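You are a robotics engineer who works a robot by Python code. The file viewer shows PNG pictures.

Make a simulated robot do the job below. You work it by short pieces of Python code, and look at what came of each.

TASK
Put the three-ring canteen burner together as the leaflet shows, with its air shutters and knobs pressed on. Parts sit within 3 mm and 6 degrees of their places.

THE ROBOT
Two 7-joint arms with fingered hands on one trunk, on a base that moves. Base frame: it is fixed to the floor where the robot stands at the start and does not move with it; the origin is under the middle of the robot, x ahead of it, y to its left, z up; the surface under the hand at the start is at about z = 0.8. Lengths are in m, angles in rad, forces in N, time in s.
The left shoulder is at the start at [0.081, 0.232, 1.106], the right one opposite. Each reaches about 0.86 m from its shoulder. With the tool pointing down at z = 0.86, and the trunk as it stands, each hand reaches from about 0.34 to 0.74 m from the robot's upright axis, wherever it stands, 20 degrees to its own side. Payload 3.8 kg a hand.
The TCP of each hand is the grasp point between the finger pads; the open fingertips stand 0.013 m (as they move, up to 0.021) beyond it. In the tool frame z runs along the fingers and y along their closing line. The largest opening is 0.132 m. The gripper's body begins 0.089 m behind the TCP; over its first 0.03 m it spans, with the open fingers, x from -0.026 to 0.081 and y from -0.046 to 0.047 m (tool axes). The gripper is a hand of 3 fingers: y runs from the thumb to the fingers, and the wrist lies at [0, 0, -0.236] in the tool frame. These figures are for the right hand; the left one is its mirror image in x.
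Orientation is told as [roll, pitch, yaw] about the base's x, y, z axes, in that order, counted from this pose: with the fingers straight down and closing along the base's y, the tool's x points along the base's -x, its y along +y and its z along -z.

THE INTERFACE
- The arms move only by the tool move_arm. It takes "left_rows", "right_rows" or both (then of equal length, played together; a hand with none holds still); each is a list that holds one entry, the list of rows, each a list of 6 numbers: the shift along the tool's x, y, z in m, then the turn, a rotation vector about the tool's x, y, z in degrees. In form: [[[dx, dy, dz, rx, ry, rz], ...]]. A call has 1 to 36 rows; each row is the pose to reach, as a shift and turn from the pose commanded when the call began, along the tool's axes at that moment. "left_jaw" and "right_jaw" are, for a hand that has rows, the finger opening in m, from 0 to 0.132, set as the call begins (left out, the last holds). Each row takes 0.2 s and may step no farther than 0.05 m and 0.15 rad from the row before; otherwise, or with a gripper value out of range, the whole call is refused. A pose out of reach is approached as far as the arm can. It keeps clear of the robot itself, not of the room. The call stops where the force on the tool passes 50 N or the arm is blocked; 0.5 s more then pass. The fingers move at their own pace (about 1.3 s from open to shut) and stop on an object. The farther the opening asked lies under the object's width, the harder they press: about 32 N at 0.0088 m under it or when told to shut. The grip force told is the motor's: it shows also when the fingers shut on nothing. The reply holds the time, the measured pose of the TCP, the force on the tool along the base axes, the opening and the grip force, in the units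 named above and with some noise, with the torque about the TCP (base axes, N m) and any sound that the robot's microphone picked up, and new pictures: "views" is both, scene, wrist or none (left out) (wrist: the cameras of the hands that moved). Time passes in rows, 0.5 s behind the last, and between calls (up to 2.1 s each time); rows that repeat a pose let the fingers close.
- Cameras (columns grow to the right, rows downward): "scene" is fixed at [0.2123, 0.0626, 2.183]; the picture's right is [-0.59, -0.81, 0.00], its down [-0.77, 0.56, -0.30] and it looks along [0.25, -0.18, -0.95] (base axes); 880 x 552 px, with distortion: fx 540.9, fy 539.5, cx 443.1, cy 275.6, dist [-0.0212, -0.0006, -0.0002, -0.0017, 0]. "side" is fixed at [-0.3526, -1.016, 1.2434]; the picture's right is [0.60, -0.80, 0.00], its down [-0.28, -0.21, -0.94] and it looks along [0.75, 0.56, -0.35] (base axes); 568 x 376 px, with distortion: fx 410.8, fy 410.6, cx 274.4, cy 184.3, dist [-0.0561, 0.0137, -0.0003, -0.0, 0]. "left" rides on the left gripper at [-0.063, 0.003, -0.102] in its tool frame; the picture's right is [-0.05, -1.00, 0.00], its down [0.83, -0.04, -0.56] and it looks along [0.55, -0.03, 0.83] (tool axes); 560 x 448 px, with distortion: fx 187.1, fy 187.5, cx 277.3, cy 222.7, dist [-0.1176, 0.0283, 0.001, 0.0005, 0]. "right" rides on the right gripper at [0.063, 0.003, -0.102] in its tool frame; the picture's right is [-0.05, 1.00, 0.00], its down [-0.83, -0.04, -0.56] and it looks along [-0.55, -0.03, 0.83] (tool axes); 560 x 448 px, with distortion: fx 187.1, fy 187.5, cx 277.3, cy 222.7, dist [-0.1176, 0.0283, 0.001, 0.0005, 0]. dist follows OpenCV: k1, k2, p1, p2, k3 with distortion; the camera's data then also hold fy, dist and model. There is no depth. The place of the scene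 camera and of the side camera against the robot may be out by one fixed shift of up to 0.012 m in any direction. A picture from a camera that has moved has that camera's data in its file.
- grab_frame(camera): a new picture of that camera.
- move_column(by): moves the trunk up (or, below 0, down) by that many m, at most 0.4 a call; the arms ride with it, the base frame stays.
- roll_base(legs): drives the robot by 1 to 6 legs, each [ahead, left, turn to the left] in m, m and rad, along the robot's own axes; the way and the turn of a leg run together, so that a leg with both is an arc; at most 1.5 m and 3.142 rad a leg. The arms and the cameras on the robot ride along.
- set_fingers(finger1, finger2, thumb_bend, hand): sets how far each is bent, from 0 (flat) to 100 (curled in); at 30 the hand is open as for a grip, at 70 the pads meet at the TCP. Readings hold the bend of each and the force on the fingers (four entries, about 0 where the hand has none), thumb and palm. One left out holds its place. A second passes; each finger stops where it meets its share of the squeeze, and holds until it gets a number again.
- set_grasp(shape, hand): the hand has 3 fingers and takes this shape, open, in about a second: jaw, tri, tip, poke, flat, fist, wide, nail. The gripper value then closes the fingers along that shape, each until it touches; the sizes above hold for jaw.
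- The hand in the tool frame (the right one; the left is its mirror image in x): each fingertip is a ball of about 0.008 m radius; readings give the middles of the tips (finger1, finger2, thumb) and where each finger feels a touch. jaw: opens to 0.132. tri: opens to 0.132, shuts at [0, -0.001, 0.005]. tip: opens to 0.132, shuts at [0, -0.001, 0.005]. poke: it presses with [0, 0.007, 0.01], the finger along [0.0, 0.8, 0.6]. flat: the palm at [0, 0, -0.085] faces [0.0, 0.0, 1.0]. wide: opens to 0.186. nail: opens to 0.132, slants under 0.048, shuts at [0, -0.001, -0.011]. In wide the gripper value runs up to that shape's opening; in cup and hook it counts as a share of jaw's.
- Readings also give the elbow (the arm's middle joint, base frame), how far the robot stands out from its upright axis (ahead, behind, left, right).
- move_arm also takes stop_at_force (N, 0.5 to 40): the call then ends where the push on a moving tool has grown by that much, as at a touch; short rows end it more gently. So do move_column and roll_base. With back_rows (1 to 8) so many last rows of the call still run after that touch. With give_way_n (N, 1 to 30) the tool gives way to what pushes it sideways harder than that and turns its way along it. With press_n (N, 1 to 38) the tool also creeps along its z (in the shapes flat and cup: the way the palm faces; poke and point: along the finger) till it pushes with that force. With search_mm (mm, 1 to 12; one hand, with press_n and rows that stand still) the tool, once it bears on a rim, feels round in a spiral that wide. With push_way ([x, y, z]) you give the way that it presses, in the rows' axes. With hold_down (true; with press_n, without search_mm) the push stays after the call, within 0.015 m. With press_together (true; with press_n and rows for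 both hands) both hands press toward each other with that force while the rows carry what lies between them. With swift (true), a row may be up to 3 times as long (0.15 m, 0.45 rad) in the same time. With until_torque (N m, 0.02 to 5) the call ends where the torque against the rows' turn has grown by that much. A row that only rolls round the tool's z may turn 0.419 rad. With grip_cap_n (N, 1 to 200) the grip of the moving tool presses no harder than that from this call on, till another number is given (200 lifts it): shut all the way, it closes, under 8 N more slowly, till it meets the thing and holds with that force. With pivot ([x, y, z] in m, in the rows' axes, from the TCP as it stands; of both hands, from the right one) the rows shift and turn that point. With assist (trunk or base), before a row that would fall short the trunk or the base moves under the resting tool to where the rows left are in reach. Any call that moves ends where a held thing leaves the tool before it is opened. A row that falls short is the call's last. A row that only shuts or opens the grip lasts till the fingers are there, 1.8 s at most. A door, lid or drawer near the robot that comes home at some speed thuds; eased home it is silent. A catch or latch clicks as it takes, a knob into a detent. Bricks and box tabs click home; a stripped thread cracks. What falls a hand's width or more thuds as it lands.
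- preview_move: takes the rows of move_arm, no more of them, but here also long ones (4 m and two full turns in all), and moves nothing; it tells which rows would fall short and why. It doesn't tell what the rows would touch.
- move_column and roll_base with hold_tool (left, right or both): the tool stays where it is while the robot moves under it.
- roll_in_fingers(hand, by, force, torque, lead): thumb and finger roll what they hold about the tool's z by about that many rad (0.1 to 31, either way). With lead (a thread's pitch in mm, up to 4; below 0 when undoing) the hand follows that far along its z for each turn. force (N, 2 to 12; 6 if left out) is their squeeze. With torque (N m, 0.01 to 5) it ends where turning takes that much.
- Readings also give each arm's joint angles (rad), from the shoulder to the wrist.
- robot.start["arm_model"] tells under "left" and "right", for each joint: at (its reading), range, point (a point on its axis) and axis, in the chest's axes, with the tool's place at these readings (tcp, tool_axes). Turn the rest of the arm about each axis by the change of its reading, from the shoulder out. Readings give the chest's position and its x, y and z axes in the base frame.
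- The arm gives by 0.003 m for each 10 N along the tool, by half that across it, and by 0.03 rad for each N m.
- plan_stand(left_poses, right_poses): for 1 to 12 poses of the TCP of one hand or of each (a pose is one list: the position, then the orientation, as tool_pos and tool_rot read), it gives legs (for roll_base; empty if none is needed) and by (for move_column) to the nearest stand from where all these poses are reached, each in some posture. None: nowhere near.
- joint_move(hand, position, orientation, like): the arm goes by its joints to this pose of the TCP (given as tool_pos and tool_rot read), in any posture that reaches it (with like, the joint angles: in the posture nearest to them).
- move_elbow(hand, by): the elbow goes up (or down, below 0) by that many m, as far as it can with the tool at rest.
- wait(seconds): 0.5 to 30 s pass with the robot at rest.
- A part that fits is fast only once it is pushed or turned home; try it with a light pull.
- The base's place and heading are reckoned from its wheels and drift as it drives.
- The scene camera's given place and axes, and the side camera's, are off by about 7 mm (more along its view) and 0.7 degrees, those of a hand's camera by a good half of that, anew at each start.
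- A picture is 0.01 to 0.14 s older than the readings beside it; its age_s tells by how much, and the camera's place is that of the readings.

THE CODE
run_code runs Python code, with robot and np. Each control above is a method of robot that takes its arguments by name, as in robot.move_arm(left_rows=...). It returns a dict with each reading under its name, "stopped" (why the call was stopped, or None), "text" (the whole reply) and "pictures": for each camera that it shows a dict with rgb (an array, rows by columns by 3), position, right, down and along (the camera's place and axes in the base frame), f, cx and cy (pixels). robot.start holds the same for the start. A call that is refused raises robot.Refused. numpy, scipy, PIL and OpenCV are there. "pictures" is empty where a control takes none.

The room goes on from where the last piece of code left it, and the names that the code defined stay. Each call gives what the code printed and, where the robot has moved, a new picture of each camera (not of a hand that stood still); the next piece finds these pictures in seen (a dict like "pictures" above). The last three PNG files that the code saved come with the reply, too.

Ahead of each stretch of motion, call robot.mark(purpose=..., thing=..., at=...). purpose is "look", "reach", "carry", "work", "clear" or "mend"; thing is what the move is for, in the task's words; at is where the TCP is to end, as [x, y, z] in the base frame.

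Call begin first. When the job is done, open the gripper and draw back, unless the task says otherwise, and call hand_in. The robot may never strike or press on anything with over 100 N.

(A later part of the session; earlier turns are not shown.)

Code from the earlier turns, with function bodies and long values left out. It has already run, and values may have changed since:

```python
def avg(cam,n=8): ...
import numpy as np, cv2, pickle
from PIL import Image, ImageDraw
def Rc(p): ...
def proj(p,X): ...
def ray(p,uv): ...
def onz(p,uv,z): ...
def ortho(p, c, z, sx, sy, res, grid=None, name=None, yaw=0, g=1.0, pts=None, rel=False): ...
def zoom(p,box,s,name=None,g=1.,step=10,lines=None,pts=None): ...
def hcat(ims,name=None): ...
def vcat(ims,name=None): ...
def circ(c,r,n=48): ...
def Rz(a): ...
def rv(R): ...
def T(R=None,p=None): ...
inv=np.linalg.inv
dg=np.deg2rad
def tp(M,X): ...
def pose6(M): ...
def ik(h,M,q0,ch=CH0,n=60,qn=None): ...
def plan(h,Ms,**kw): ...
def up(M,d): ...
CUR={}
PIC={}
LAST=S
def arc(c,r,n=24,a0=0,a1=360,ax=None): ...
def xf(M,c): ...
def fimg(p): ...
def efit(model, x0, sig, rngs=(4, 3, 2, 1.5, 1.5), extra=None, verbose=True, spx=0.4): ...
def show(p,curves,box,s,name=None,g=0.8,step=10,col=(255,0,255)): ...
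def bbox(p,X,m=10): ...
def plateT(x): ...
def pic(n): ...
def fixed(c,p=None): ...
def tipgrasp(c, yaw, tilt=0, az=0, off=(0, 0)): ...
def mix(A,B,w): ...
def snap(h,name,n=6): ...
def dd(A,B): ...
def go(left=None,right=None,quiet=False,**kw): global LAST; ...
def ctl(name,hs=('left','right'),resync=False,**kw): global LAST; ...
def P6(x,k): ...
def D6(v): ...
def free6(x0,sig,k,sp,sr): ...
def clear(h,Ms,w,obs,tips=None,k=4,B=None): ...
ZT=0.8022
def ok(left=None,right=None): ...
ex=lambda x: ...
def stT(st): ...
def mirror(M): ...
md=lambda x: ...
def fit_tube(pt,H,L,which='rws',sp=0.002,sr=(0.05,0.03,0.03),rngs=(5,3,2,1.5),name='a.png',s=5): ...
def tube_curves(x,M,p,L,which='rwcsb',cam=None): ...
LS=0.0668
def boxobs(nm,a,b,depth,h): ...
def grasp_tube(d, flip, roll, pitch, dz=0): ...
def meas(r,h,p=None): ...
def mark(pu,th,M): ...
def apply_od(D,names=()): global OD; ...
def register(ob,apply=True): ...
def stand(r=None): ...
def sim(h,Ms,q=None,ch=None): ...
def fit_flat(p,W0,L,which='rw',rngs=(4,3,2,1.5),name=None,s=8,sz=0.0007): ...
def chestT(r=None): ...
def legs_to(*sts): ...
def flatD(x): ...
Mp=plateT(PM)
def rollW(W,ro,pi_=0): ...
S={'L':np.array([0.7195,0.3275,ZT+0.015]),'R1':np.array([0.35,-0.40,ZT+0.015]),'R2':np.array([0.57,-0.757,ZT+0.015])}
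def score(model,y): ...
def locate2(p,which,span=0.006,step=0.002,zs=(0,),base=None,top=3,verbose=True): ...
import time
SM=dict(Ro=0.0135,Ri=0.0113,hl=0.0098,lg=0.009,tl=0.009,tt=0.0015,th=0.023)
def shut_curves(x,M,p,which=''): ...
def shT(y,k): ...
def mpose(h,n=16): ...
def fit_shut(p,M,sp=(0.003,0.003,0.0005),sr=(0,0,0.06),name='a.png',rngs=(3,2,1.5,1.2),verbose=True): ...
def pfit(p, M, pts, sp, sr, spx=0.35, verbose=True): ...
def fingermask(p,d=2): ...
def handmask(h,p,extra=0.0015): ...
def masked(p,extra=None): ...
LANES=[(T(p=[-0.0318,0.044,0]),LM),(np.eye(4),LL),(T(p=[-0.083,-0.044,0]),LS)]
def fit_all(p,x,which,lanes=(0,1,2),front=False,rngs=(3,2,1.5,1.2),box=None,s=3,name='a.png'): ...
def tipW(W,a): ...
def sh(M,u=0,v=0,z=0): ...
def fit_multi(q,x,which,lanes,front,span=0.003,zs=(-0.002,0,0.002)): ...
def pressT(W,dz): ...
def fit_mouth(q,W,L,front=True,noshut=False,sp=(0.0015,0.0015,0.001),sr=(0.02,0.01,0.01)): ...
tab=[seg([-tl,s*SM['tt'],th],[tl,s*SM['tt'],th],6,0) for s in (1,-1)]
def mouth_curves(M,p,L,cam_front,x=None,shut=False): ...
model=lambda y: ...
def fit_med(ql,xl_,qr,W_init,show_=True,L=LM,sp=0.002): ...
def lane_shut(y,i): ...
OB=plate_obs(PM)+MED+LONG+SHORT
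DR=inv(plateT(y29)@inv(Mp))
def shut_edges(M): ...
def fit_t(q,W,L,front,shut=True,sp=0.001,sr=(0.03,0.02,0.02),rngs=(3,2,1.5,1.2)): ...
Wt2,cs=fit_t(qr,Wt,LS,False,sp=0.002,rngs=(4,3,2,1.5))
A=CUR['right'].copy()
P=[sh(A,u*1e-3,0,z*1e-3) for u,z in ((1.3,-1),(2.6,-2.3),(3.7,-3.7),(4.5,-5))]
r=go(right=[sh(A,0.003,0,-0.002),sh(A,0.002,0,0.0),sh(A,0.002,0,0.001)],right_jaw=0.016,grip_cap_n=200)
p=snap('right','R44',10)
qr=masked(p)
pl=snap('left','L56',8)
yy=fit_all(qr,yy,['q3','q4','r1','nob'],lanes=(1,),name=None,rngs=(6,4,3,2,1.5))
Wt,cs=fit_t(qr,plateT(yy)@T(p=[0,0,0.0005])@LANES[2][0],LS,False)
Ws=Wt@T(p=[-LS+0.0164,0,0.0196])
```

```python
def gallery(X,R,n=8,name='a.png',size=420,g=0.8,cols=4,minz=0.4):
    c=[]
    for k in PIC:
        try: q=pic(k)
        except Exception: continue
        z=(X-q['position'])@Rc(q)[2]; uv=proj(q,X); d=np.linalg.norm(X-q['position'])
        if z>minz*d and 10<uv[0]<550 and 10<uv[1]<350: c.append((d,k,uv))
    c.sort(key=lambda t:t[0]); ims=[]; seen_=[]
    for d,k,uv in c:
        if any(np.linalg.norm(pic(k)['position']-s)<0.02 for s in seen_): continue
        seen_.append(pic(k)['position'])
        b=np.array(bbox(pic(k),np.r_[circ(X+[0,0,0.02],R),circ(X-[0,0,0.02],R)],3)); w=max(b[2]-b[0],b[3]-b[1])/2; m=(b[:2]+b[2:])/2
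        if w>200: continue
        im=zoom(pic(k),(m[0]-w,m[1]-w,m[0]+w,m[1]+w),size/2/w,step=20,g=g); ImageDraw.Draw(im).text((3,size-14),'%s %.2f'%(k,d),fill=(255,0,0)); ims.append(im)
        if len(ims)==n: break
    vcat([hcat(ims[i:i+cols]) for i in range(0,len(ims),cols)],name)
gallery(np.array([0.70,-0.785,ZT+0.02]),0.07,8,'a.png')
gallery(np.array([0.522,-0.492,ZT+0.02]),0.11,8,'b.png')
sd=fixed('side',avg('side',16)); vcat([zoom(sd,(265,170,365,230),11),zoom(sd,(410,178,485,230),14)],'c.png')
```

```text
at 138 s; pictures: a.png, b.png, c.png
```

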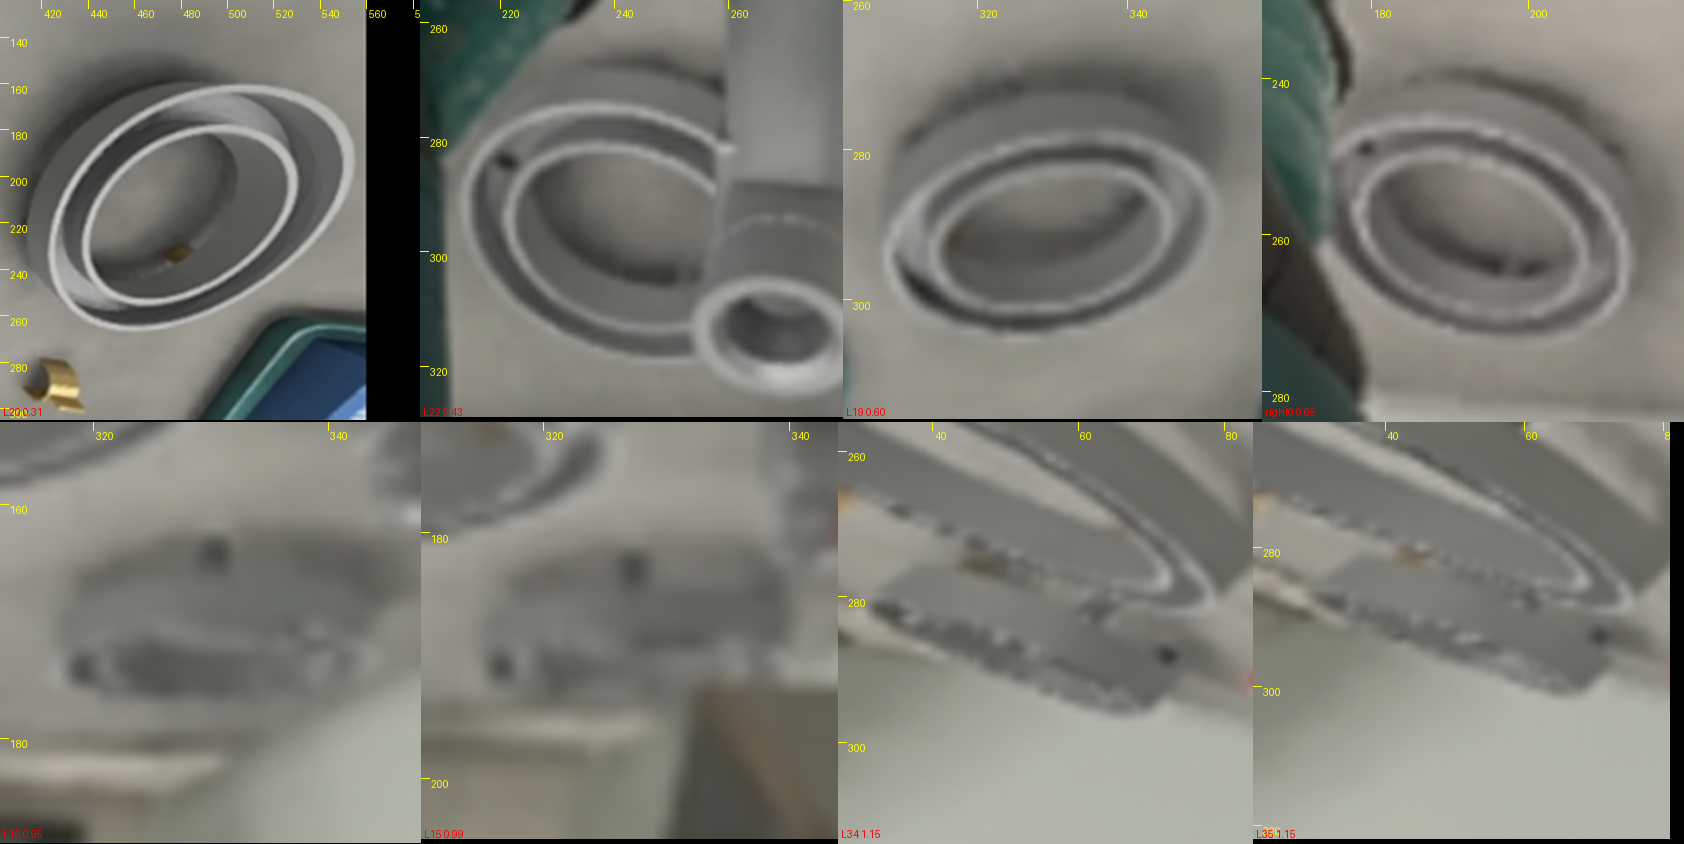

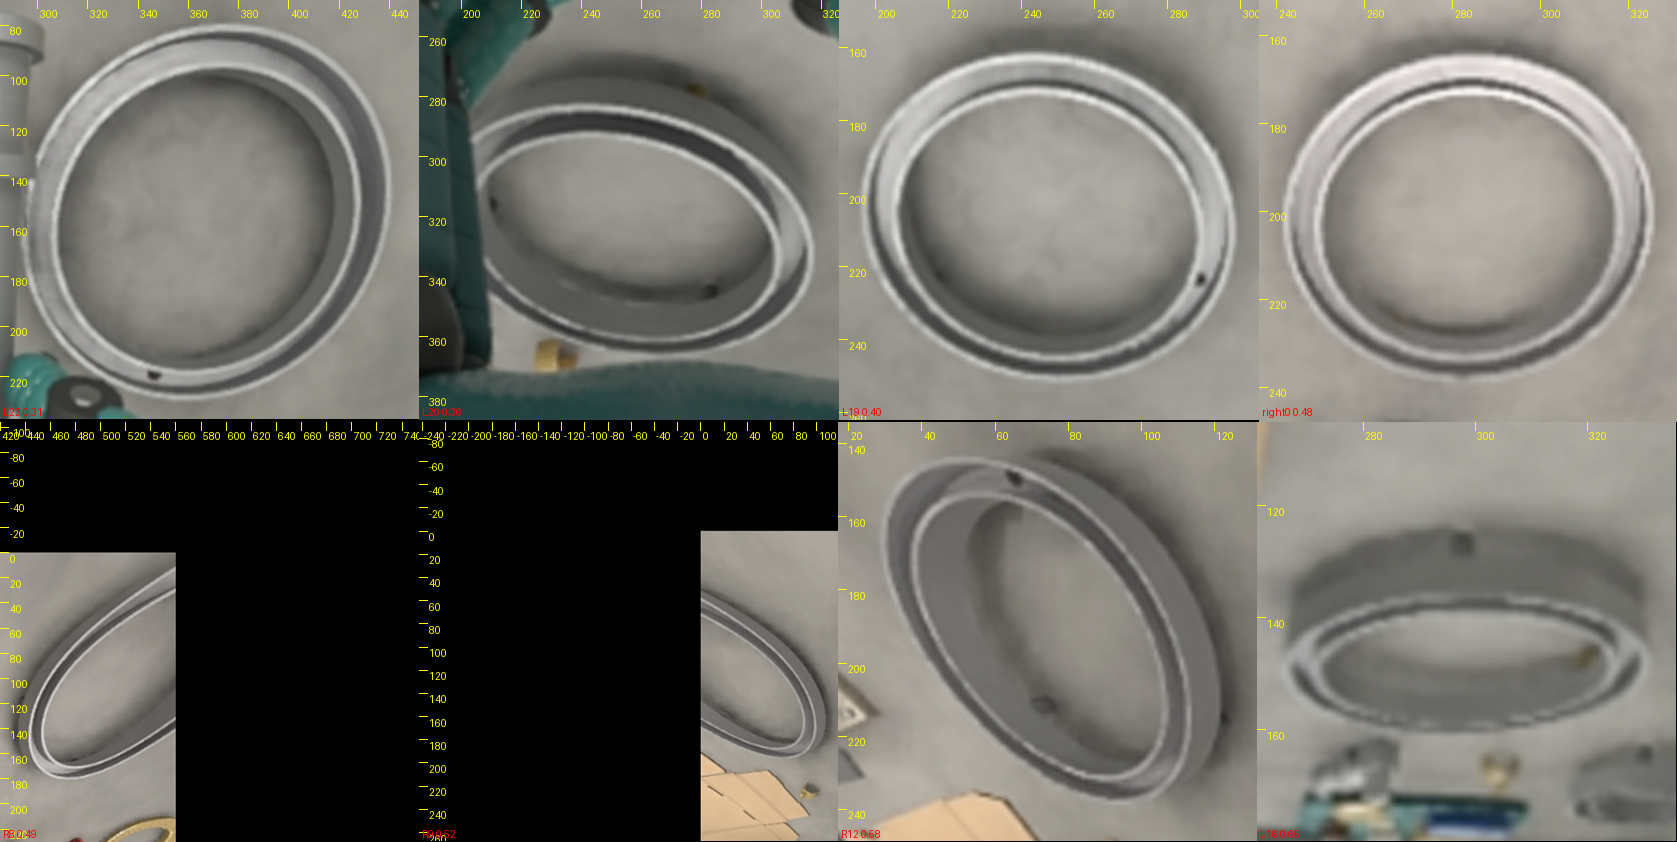

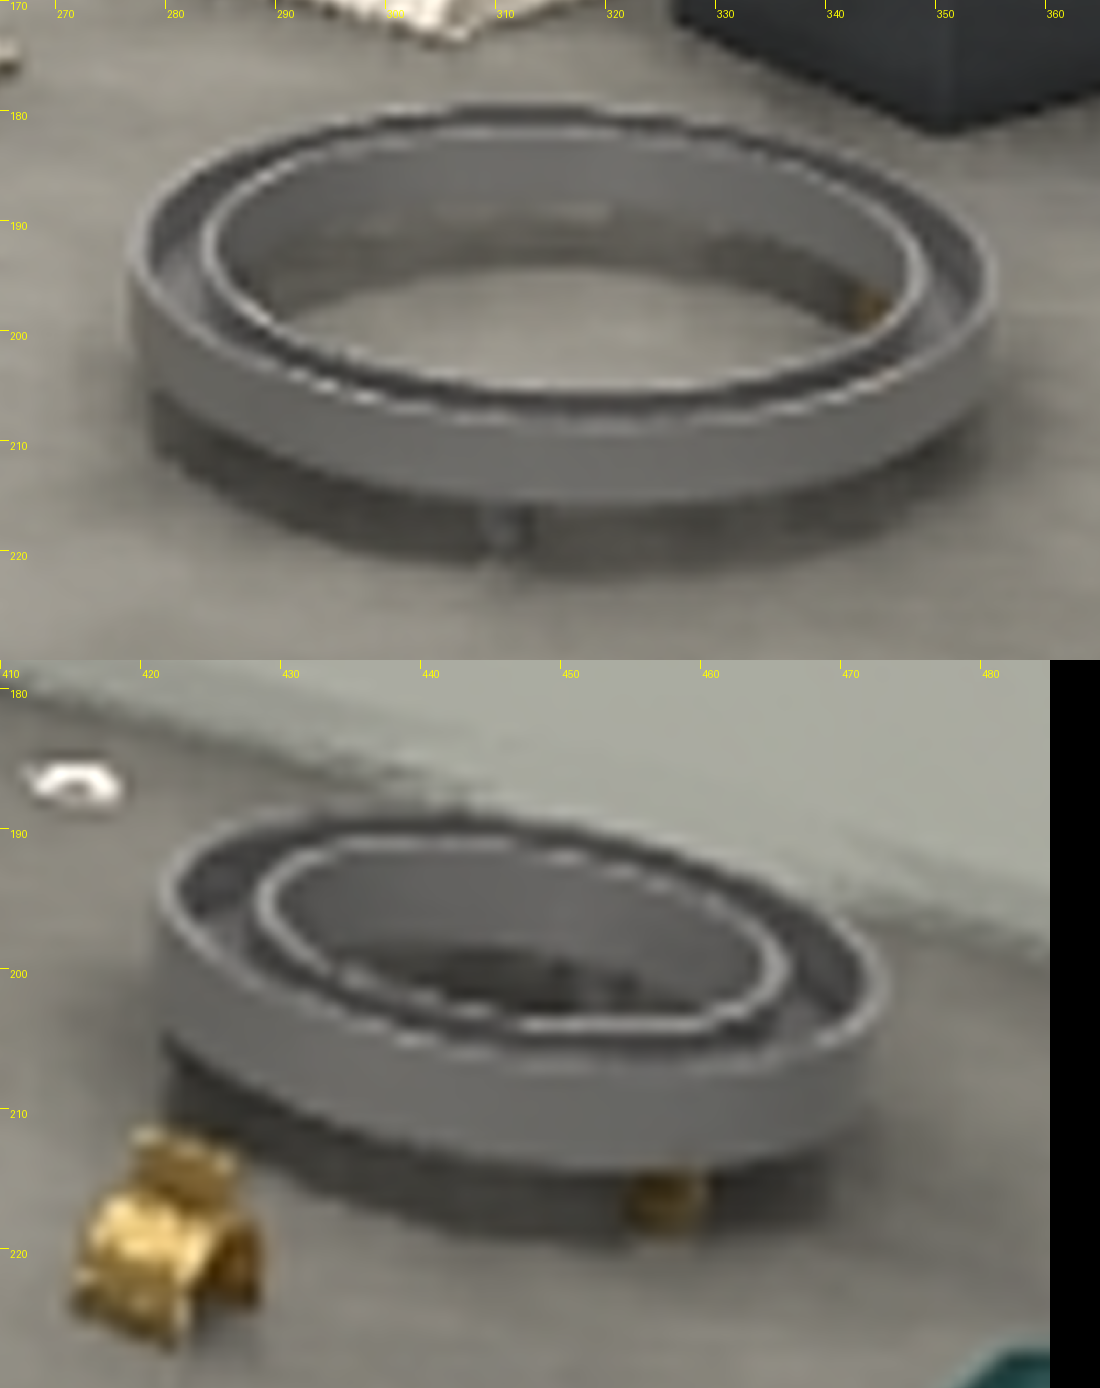

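```python
def ring_curves(x,k,M,p,n=36,bottom=True):
    # M: centre of the top face
    Ro_,Ri_,t,h=x[k+'Ro'],x[k+'Ri'],x[k+'t'],x[k+'h']; cam=tp(inv(M),p['position']); az=np.rad2deg(np.arctan2(cam[1],cam[0])); rho=np.hypot(*cam[:2]); o=[]
    # arcs run counter-clockwise; seen from above the picture's normal points outward
    o+=[(arc([0,0,0],Ro_,n),-1),(arc([0,0,0],Ro_-t,n),1),(arc([0,0,0],Ri_+t,n),-1),(arc([0,0,0],Ri_,n),1)]
    if bottom:
        r0=p.get('rho',rho); az=p.get('az',az)
        if r0>Ro_+0.05: o.append((arc([0,0,-h],Ro_,12,az-55,az+55),0))
        if r0>0.05: o.append((arc([0,0,-h],Ri_,10,az+135,az+225),0))
    return [('r',p,xf(M,c),pol) for c,pol in o]
RG=dict(mRo=0.0655,mRi=0.0435,mt=0.0028,mh=0.02,oRo=0.105,oRi=0.083,ot=0.0028,oh=0.02)
def guess_centre(p,k,c,z,span=0.02,step=0.002):
    best=[]
    for dx in np.arange(-span,span+1e-6,step):
        for dy in np.arange(-span,span+1e-6,step):
            M=T(p=[c[0]+dx,c[1]+dy,z]); A=fimg(p).mean(2); s=0
            for R in (RG[k+'Ro']-0.0014,RG[k+'Ri']+0.0014):
                v=[]
                for d in (0,-0.004,0.004):
                    uv=proj(p,tp(M,circ([0,0,0],R+d,40))).astype(np.float32); v.append(cv2.remap(A,uv[None,:,0],uv[None,:,1],cv2.INTER_LINEAR)[0])
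                s+=np.clip(v[0]-np.maximum(v[1],v[2]),0,20).sum()
            best.append((s,dx,dy))
    s,dx,dy=max(best); return np.array([c[0]+dx,c[1]+dy,z])
t0=time.time()
sc=fixed('scene',avg('scene',10))
its=[('m',pic('L20')),('m',pic('R13')),('m',sd),('m',sc),('o',pic('L22')),('o',pic('L19')),('o',pic('R12')),('o',pic('L20')),('o',sd),('o',sc)]
C0={'m':(0.70,-0.785),'o':(0.522,-0.492)}
x0=dict(RG,H=0.033); sig={k:(0.002 if k[1]!='t' else 0.0005) for k in RG}; sig['H']=0.003
for j,(k,q) in enumerate(its):
    c=guess_centre(q,k,C0[k],ZT+0.033,0.012,0.002); x0['x%d'%j],x0['y%d'%j]=c[:2]; x0['z%d'%j]=0.; sig.update({'x%d'%j:0.003,'y%d'%j:0.003,'z%d'%j:0.0015})
    d=q['position']-c; q['rho']=np.hypot(*d[:2]); q['az']=np.rad2deg(np.arctan2(d[1],d[0])); its[j]=(k,dict(q))
Mj=lambda y,j:T(p=[y['x%d'%j],y['y%d'%j],ZT+y['H']+y['z%d'%j]])
model=lambda y:sum([ring_curves(y,k,Mj(y,j),q,20) for j,(k,q) in enumerate(its)],[])
y=efit(model,x0,sig,rngs=(2.5,2,1.5)); print(time.time()-t0)
ims=[]
for j,(k,q) in enumerate(its):
    cs=[c for _,_,c,_ in ring_curves(y,k,Mj(y,j),q,20)]; b=bbox(q,np.vstack([c[0] for c in cs]),5); ims.append(show(q,cs,b,400/max(b[2]-b[0],b[3]-b[1]),step=0))
vcat([hcat(ims[:4]),hcat(ims[4:8]),hcat(ims[8:])],'a.png')
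```

```text
mRo=0.0642(0.0002) mRi=0.0437(0.0002) mt=0.0036(0.0001) mh=0.0199(0.0003) oRo=0.1045(0.0002) oRi=0.0836(0.0002) ot=0.0040(0.0001) oh=0.0197(0.0003) H=0.0335(0.0007) x0=0.7018(0.0003) y0=-0.7816(0.0007) z0=0.0010(0.0008) x1=0.7022(0.0013) y1=-0.7834(0.0009) z1=-0.0001(0.0012) x2=0.6995(0.0024) y2=-0.7836(0.0007) z2=-0.0005(0.0010) x3=0.6999(0.0007) y3=-0.7827(0.0010) z3=-0.0002(0.0014) x4=0.5223(0.0002) y4=-0.4912(0.0003) z4=0.0005(0.0007) x5=0.5208(0.0003) y5=-0.4902(0.0005) z5=0.0006(0.0008) x6=0.5249(0.0005) y6=-0.4905(0.0012) z6=-0.0016(0.0008) x7=0.5228(0.0008) y7=-0.4899(0.0003) z7=0.0011(0.0007) x8=0.5231(0.0019) y8=-0.4903(0.0012) z8=-0.0004(0.0010) x9=0.5226(0.0005) y9=-0.4917(0.0007) z9=-0.0002(0.0014)
  n 891 median px 0.14 in 0.7px 0.94
26.076765060424805
at 138 s; pictures: a.png
```

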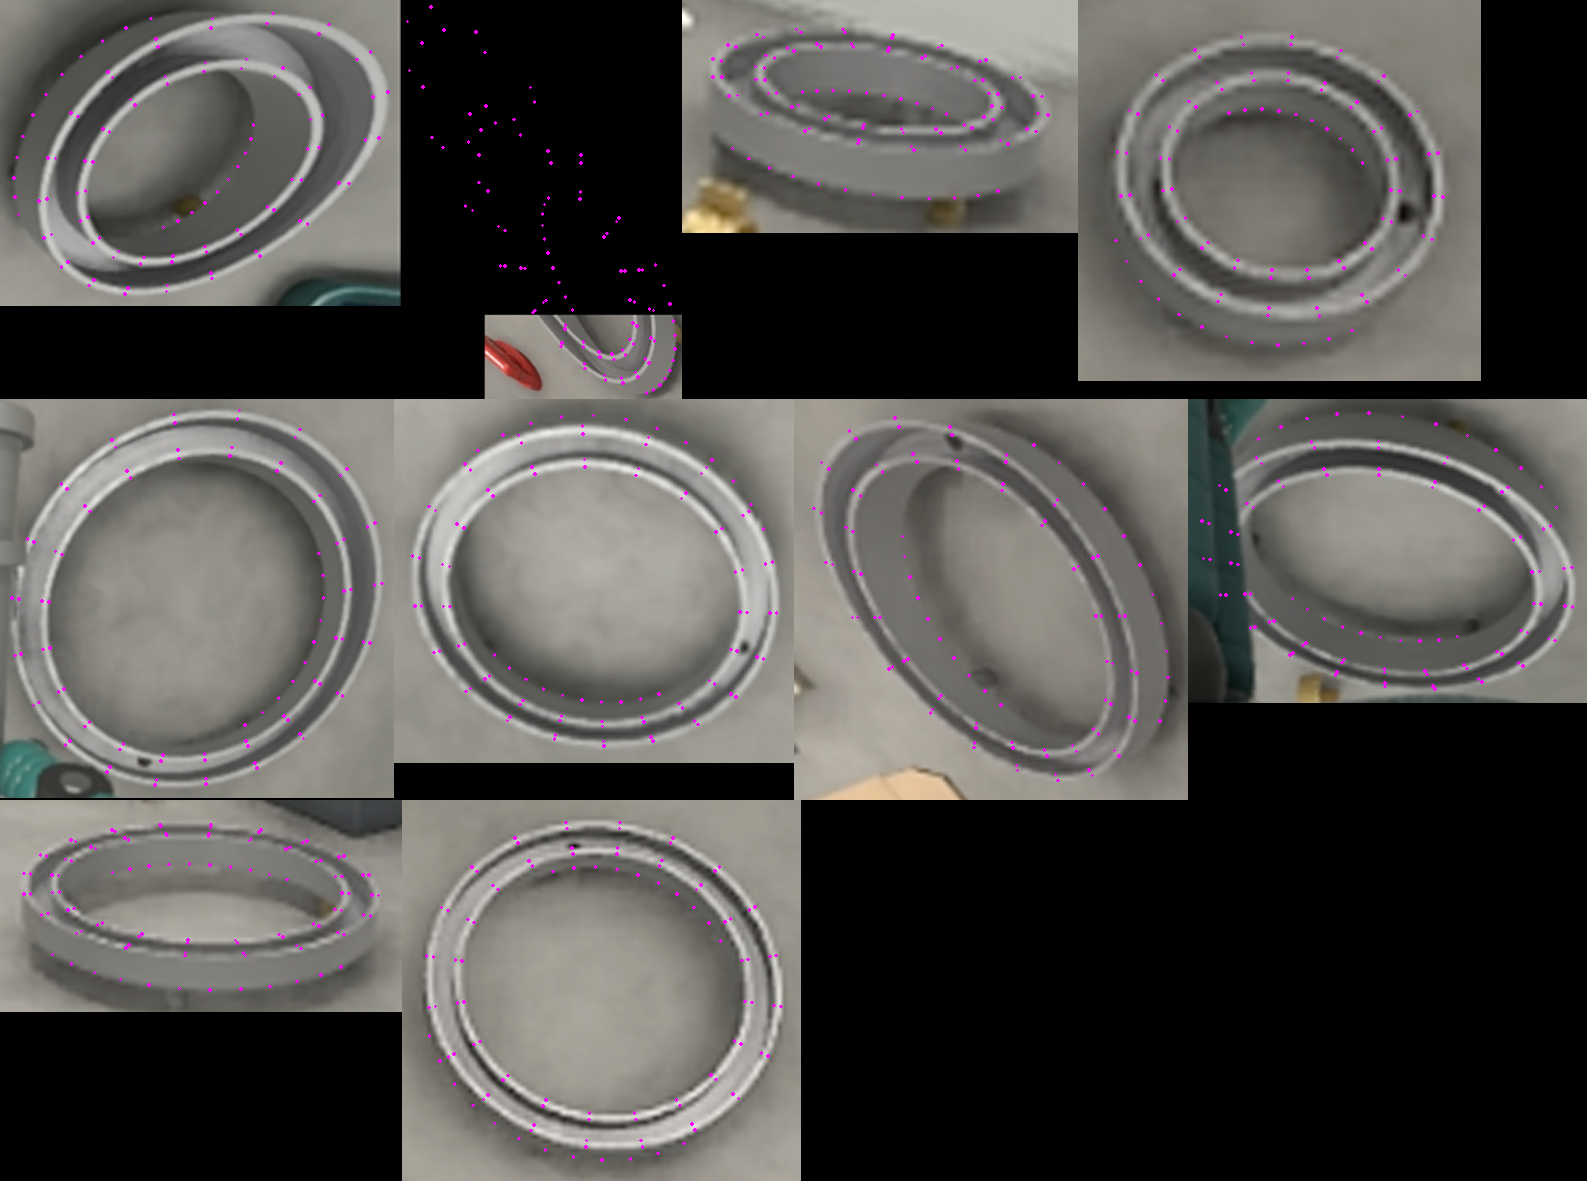

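```python
for k in RG: RG[k]=float(y[k])
RG.update(mRo=0.064,mRi=0.044,oRo=0.104,oRi=0.084,mt=0.0033,ot=0.0033); RH=0.0335
SB=stT((-0.0241,-0.6014,-19.75))
for uv in [(905,595),(935,590),(968,660),(938,672)]: print('foot',tp(inv(SB),onz(sc,np.array(uv)/1.6,0.03)))
for z in (0.4,0.5): print('knee',tp(inv(SB),onz(sc,np.array((940,575))/1.6,z)))
CM=np.array([0.701,-0.7825,ZT+RH]); CO=np.array([0.5226,-0.4912,ZT+RH])
hcat([ortho(sc,CM,ZT+0.017,0.16,0.16,0.0003,0.02),ortho(sc,CO,ZT+0.017,0.24,0.24,0.00035,0.02)],'a.png')
q=pic('R10'); SR2=None
A_=onz(q,proj(q,S['R2']+[0,0,0.016]),ZT+0.031)
uv=proj(q,S['R2']); zoom(q,(uv[0]-35,uv[1]-35,uv[0]+35,uv[1]+35),10,'b.png',step=5)
print(LAST['stands out'],LAST['chest position'],LAST['trunk travel left (down, up)'])
ortho(sc,(0.45,-0.7),ZT,1.0,0.9,0.001,0.1,'c.png')
```

```text
foot [0.1048 0.1454 0.03  ]
foot [0.0948 0.0694 0.03  ]
foot [-0.0869  0.0531  0.03  ]
foot [-0.0921  0.1334  0.03  ]
knee [0.1034 0.1589 0.4   ]
knee [0.0973 0.19   0.5   ]
[0.504, 0.28, 0.579, 0.302] [0.0119, 0.077, 1.1129] [-0.412, 0.07]
at 138 s; pictures: a.png, b.png, c.png
```

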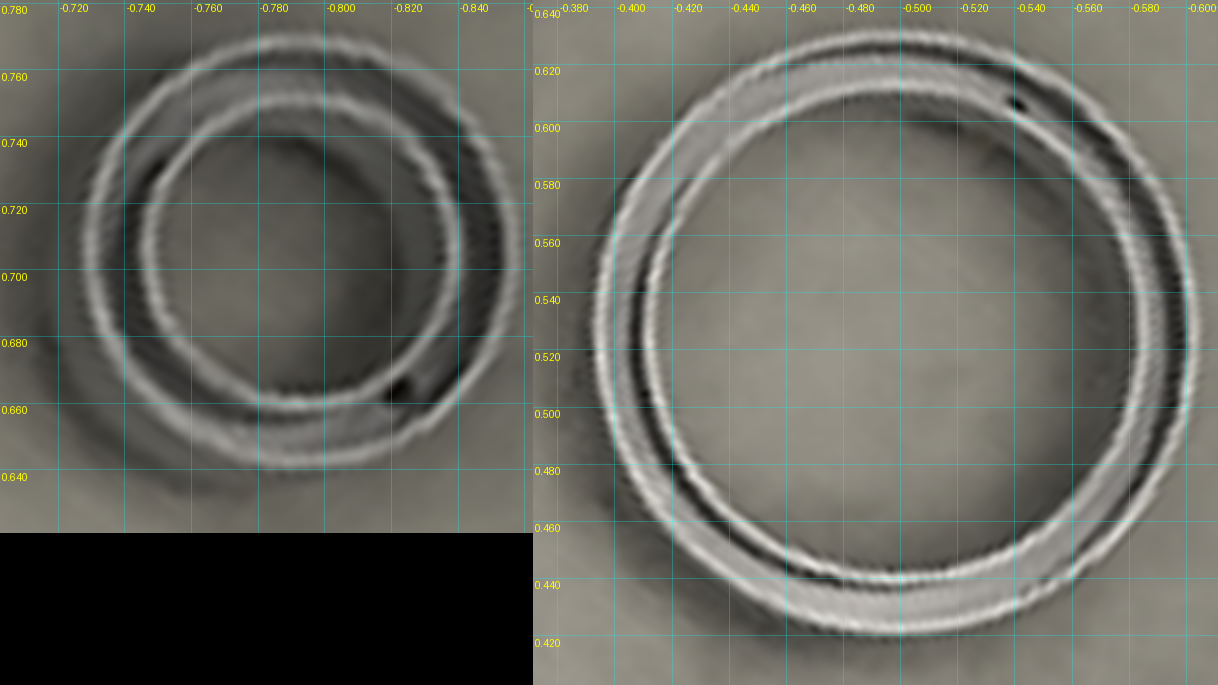

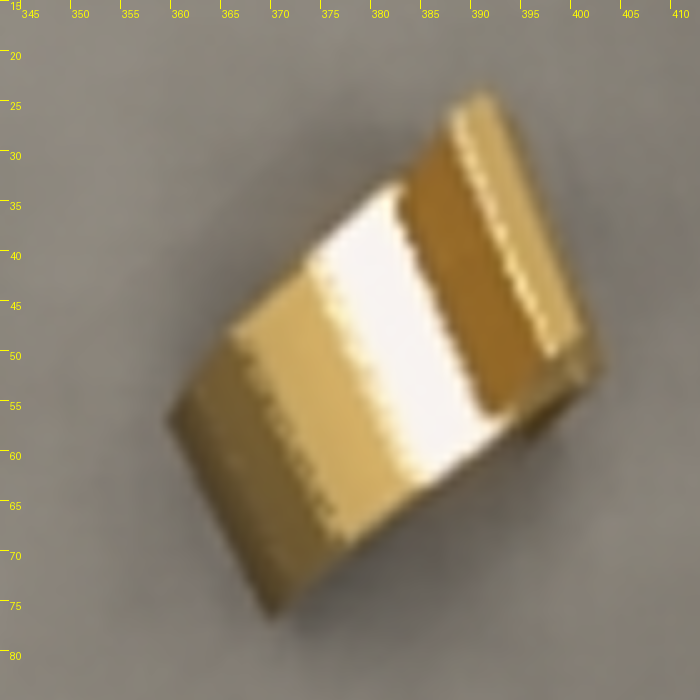

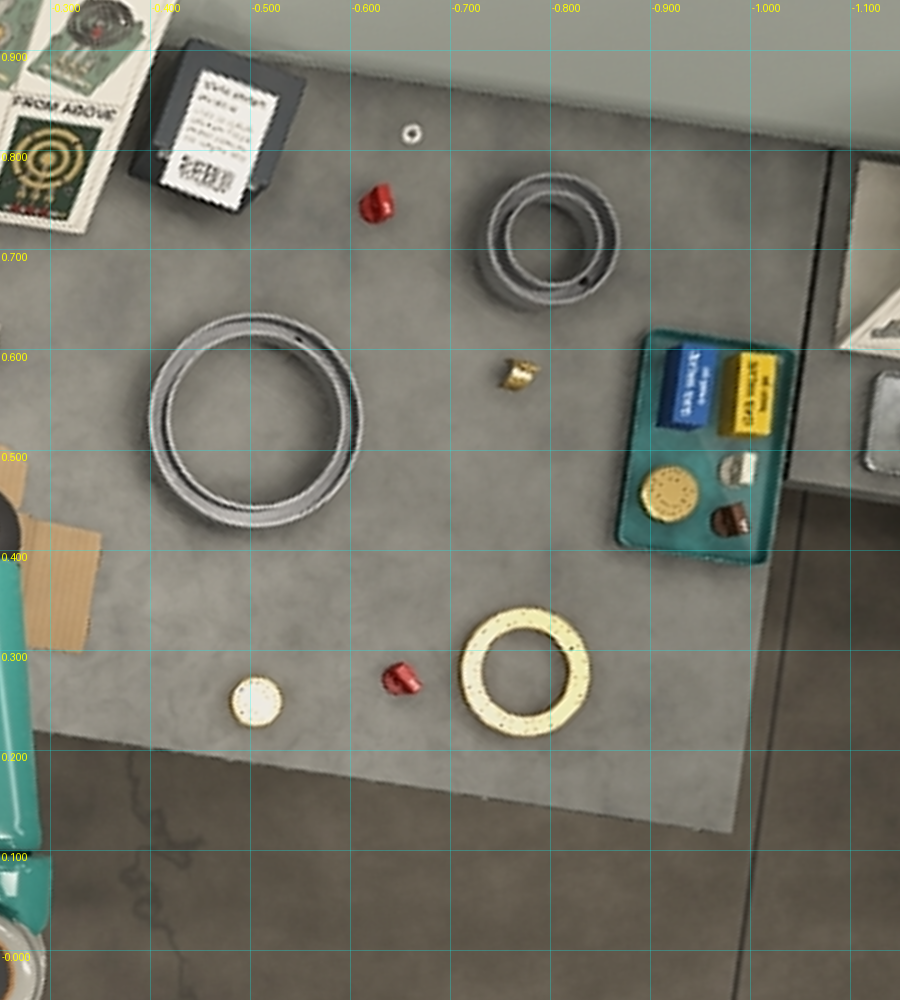

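```python
q=pic('R10'); A_=onz(q,(389.8,25),ZT+0.031); B_=onz(q,(399.5,49.5),ZT+0.031); a=np.arctan2(*(B_-A_)[[1,0]]); print(A_,B_,np.rad2deg(a))
SR2=fit_shut(q,T(Rz(a),[*((A_+B_)/2)[:2],ZT+SM['lg']]),sr=(0,0,0.1)); print(SR2[:3,3],np.rad2deg(rv(SR2[:3,:3])))
st=stand(); print(st)
im=sd['rgb'].astype(float); teal=(im[...,1]>im[...,0]*1.35)&(im[...,2]>im[...,0]*1.3)
for v in range(140,300,15):
    u=np.max(np.where(teal[v,:85])[0]); d=ray(sd,(u,v)); o=sd['position']; t=((st[:2]-o[:2])@d[:2])/(d[:2]@d[:2]); X=o+t*d; print(v,u,(X[:2]-st[:2]).round(3),round(X[2],3))
```

```text
[ 0.5768 -0.7526  0.8332] [ 0.5725 -0.7696  0.8332] -104.1373189570043
t0=0.0002(0.0002) t1=-0.0002(0.0003) t2=0.0000(0.0005) t5=0.0016(0.0180)
  n 42 median px 0.15 in 0.7px 1.0
[ 0.5744 -0.7612  0.8105] [  -0.       -0.     -104.0478]
[-0.0237  0.0909 -3.1315]
140 34 [ 0.092 -0.037] 0.992
155 63 [ 0.143 -0.067] 0.946
170 64 [ 0.14  -0.064] 0.906
185 53 [ 0.112 -0.048] 0.869
200 49 [ 0.097 -0.04 ] 0.829
215 52 [ 0.097 -0.04 ] 0.786
230 45 [ 0.075 -0.029] 0.747
245 35 [ 0.046 -0.016] 0.71
260 18 [ 0.002 -0.001] 0.679
275 23 [ 0.005 -0.001] 0.631
290 36 [ 0.024 -0.008] 0.575
at 138 s; pictures: a.png
```

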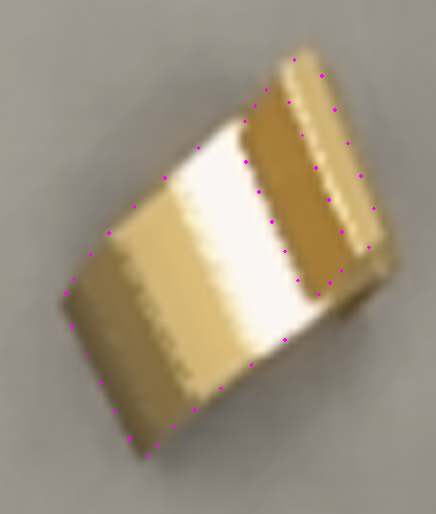

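```python
stB2=(0.035,-0.66,-20)
Dst=stT(stB2)@inv(stT(stand()))
Rg=tipgrasp(SR2[:3,3]+[0,0,0.022],76,0,0); Rc_=inv(Dst)@T(p=[-0.02,-0.02,0.125])@Rg
print(pose6(Rc_))
c=CUR['right']; P=plan('right',[up(c,0.06),up(mix(c,Rc_,0.25),0.08),Rc_],v=0.04,blend=0.04)
print(len(P),clear('right',[DR@M for M in P],0.016,OB),sim('right',P))
Lg=tipgrasp(CM-[0,0,0.010],185,0,0)
print('left at ring',ik('left',Lg,LAST['left_joint angles'],Dst@chestT()),ik('right',Rg,sim('right',P)[0],Dst@chestT()))
print(min(np.linalg.norm(tp(CUR['left'],[0,0,-0.2])-tp(b,[0,0,-0.2])) for b in P))
ok(right=P)
mark('reach','air shutter',Rg)
r=go(right=P)
L=legs_to((-0.06,-0.25,-3),stB2); print(L)
r=ctl('roll_base',resync=True,legs=L); print(stand())
pl=snap('left','L57'); p=snap('right','R45')
```

```text
[0.5084793824341374, 0.12557754424591372, 0.9620056100177918, 0.0, 0.0, 1.6208603625233808]
15 [('q3', 3.7), ('shortcol', 17.5), ('shorttube', 19.9), ('shortris', 20.6)] (array([ 2.11,  0.44, -1.33,  1.17, -1.41,  1.62,  1.09]), np.float64(0.0), array([ 0.36, -0.13,  1.18]))
left at ring (array([ 1.8899,  0.5131, -1.5129,  0.6589, -1.3999,  1.4133,  2.5464]), np.float64(2.766566402136017e-05), array([ 0.4924, -0.5722,  1.1082])) (array([ 1.9504,  0.2761, -1.4258,  1.009 , -1.5252,  1.4438,  1.0329]), np.float64(3.094795099587093e-05), array([ 0.3452, -0.95  ,  1.1096]))
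0.20660485750616842
every row is in reach
t=141.5 stopped: None
  right pos [0.5127, 0.1105, 0.9607] rot [0.0, 0.0, 1.62] F [0.2, -0.5, 0.0] M [0.02, -0.02, 0.0] w 0.0173 g 0.1
     q [2.098, 0.45, -1.319, 1.194, -1.419, 1.621, 1.093] elbow [0.3637, -0.1475, 1.1758] ff [0.0, 0.0, 0.0, 0.0, 0.0, 0.0]
  > right joints allow a turn about the tool's z of: [1.92, -4.014]
     meas [0.5062 0.1223 0.9603] minus goal [-2.24 -3.26 -1.67 -0.    0.09  0.1 ] 
[[-0.018, -0.3424, 0.0023], [0.1755, -0.3842, -0.2967]]
t=148.7 stopped: None
  left pos [0.571, -0.5445, 0.9665] rot [-0.005, 0.002, 2.69] F [-0.1, 0.7, -0.7] M [-0.02, -0.03, 0.0] w 0.0102 g 0.0
     q [1.981, 1.567, -1.428, 2.002, -1.307, 1.518, 2.344] elbow [0.4415, -0.2752, 1.2133] ff [0.0, 0.1, 0.1, 0.1, 0.0, 0.0]
  right pos [0.5619, -0.7917, 0.96] rot [0.0, -0.001, 1.318] F [-0.4, 0.4, 0.4] M [-0.01, 0.0, -0.02] w 0.0173 g 0.0
     q [2.098, 0.449, -1.319, 1.192, -1.419, 1.623, 1.089] elbow [0.3445, -0.9929, 1.1783] ff [0.0, 0.0, 0.0, 0.0, 0.1, 0.0]
     meas left [ 0.5654 -0.5338  0.9666] minus cur [ 125.39 -893.82    1.55    0.2    -0.21  -17.22]
     meas right [ 0.5577 -0.7787  0.9603] minus cur [  49.2  -904.3    -1.73   -0.     -0.02  -17.19]
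[  0.0433  -0.6532 -20.3776]
at 149 s; pictures: scene, right, left, side
```

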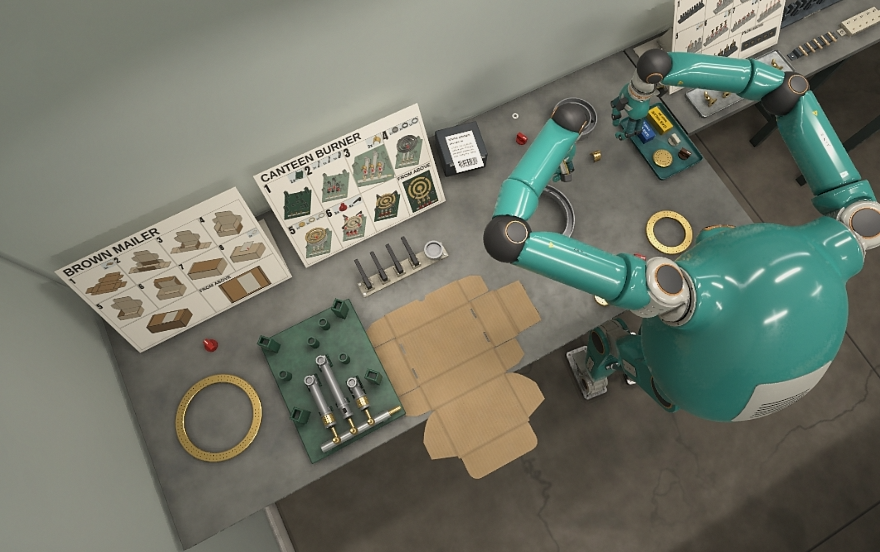

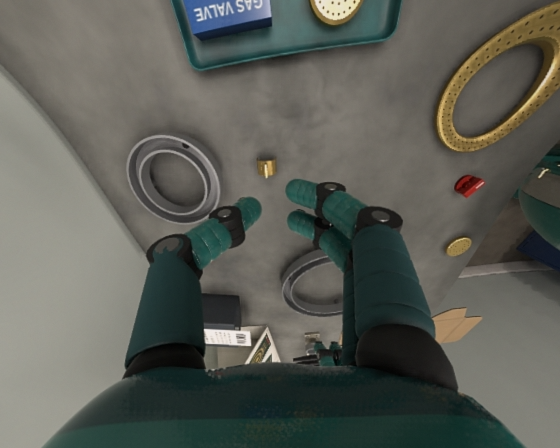

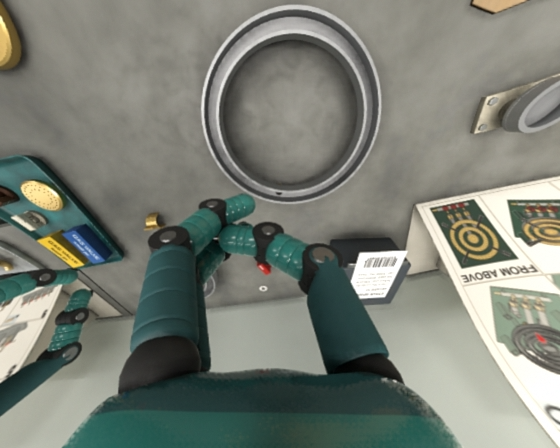

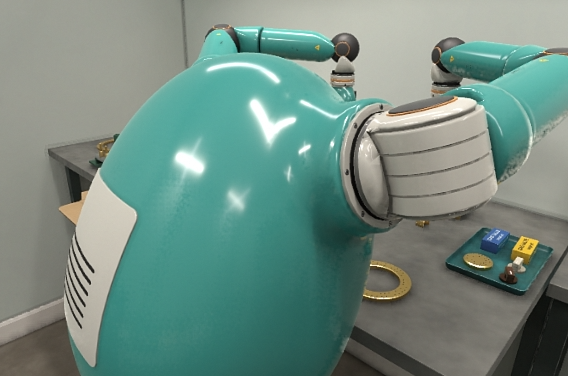

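```python
def fit_ring(p,k,M,sp=(0.003,0.003,0.002),sr=(0.005,0.005,0),rngs=(3,2,1.5,1.2),name=None,n=36,bottom=True):
    x0=dict(RG); sig={}; free6(x0,sig,'t',sp,sr); d=tp(inv(M),p['position']); p=dict(p,rho=np.hypot(*d[:2]),az=np.rad2deg(np.arctan2(d[1],d[0])))
    model=lambda y:ring_curves(y,k,M@D6(P6(y,'t')),p,n,bottom)
    y=efit(model,x0,sig,rngs=rngs); cs=[c for _,_,c,_ in model(y)]
    if name: b=bbox(p,np.vstack([c[0] for c in cs]),8); show(p,cs,b,min(8,800/max(b[2]-b[0],b[3]-b[1])),name)
    return M@D6(P6(y,'t'))
pl=pic('L57'); p=pic('R45')
co=guess_centre(pl,'o',CO,CO[2],0.03,0.002); Mo=fit_ring(pl,'o',T(p=co),name='a.png'); print(Mo[:3,3],Mo[:3,3]-CO)
cm=guess_centre(p,'m',CM,CM[2],0.03,0.002); Mm=fit_ring(masked(p),'m',T(p=cm),name='b.png'); print(Mm[:3,3],Mm[:3,3]-CM)
zoom(p,(245,145,290,190),12,'c.png',step=5)
```

```text
t0=0.0006(0.0002) t1=0.0004(0.0002) t2=-0.0001(0.0002) t3=0.0005(0.0046) t4=0.0020(0.0046)
  n 144 median px 0.18 in 0.7px 0.99
[ 0.5252 -0.4968  0.8356] [ 0.0026 -0.0056 -0.0001]
t0=0.0012(0.0003) t1=-0.0009(0.0001) t2=-0.0009(0.0005) t3=-0.0001(0.0039) t4=-0.0002(0.0038)
  n 156 median px 0.16 in 0.7px 1.0
[ 0.6982 -0.7894  0.8348] [-0.0028 -0.0069 -0.0009]
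at 149 s; pictures: a.png, b.png, c.png
```

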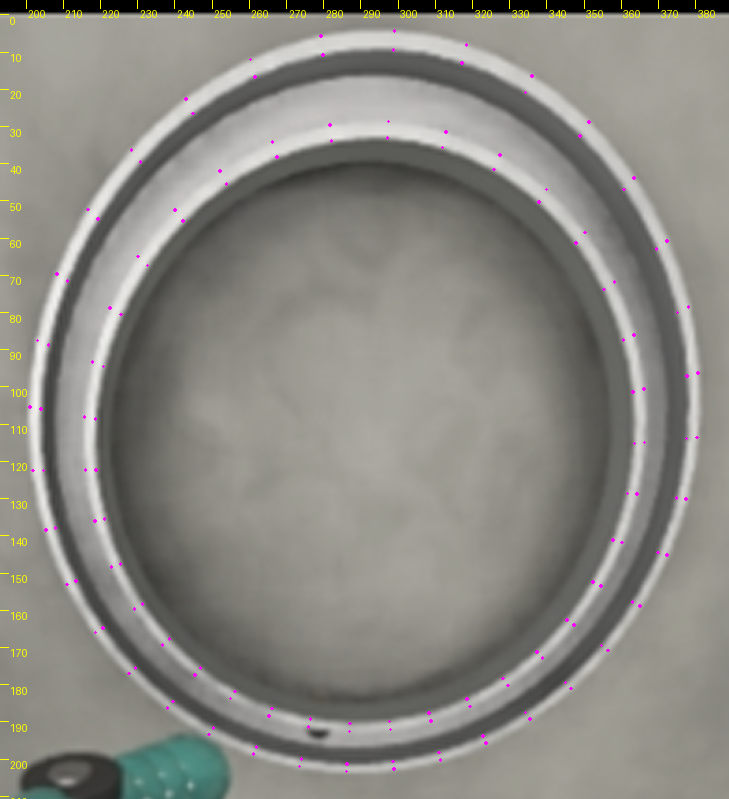

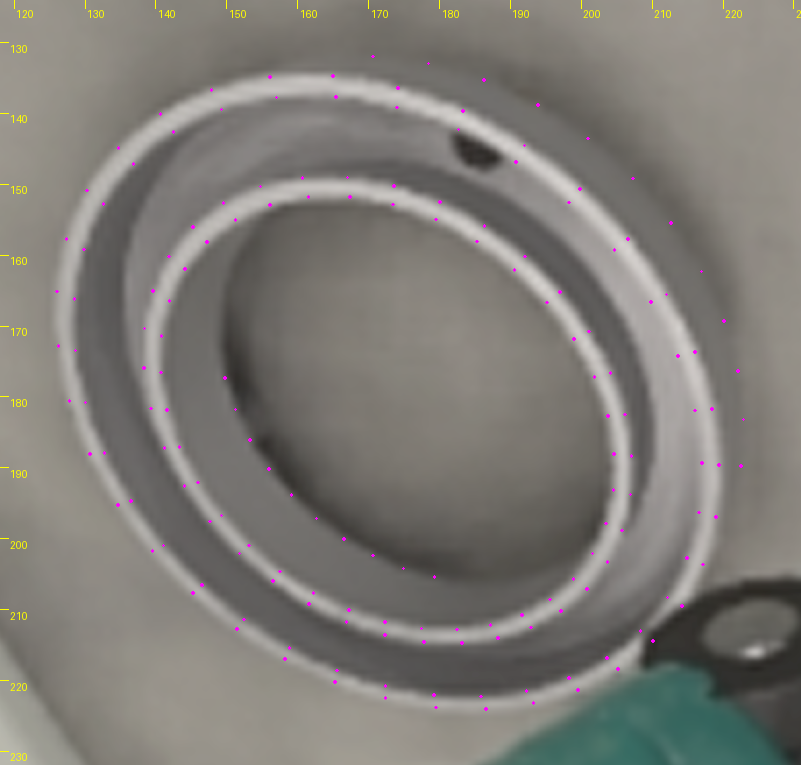

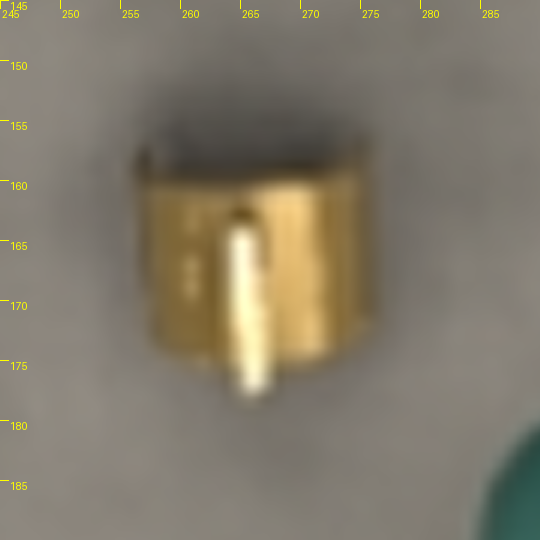

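```python
def rigid2(A,B):
    A=np.array(A)[:,:2]; B=np.array(B)[:,:2]; a=A-A.mean(0); b=B-B.mean(0); th_=np.arctan2((a[:,0]*b[:,1]-a[:,1]*b[:,0]).sum(),(a*b).sum()); R=Rz(th_)
    return T(R,np.r_[B.mean(0),0]-R@np.r_[A.mean(0),0])
apply_od(rigid2([Mo[:3,3],Mm[:3,3]],[CO,CM]),['L57','R45']); p=pic('R45'); print(stand())
X=onz(p,(265.7,170.7),ZT+0.031); print(X)
SR2=fit_shut(p,T(Rz(dg(-104)),[X[0],X[1],ZT+SM['lg']])); a=np.rad2deg(rv(SR2[:3,:3]))[2]+180; print(SR2[:3,3],a)
Rg=tipgrasp(SR2[:3,3]+[0,0,0.0207],a,6.5,a+90); print(inv(Rg)@SR2)
P=plan('right',[up(Rg,0.05),up(Rg,0.014)],v=0.03,blend=0.03)
ok(right=P+[Rg]); mark('reach','air shutter',Rg)
r=go(right=P)
p=snap('right','R46',10)
SR2=fit_shut(p,SR2,sp=(0.003,0.003,0.001),rngs=(5,3,2,1.5,1.2),name='b.png'); print(SR2[:3,3],np.rad2deg(rv(SR2[:3,:3]))[2]+180)
```

```text
OD [-15.96   6.68   0.     0.     0.     1.02]
[  0.0436  -0.6558 -19.4942]
[ 0.5751 -0.7613  0.8332]
t0=0.0001(0.0003) t1=-0.0000(0.0002) t2=0.0000(0.0005) t5=0.0001(0.0210)
  n 56 median px 0.19 in 0.7px 0.96
[ 0.5751 -0.7614  0.8105] 76.00398886492184
[[ 1.     -0.      0.      0.    ]
 [-0.     -0.9936  0.1132 -0.0023]
 [ 0.     -0.1132 -0.9936  0.0251]
 [ 0.      0.      0.      1.    ]]
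every row is in reach
t=150.3 stopped: None
  right pos [0.5768, -0.7804, 0.8507] rot [0.118, -0.003, 1.313] F [-0.3, 0.2, 0.8] M [0.01, -0.04, -0.02] w 0.0173 g 0.2
     q [1.953, 0.264, -1.384, 0.897, -1.443, 1.548, 0.934] elbow [0.3531, -0.9514, 1.1087] ff [0.0, 0.0, 0.0, 0.1, 0.0, 0.0]
  > right joints allow a turn about the tool's z of: [2.094, -3.84]
     meas [ 0.5743 -0.763   0.8509] minus goal [-1.29 -1.51  1.25  0.27  0.18  0.22] 
t0=-0.0007(0.0004) t1=0.0013(0.0001) t2=-0.0005(0.0008) t5=0.0048(0.0155)
  n 51 median px 0.32 in 0.7px 0.8
[ 0.5765 -0.761   0.81  ] 76.28005351760203
at 150 s; pictures: scene, right, side, a.png, b.png
```

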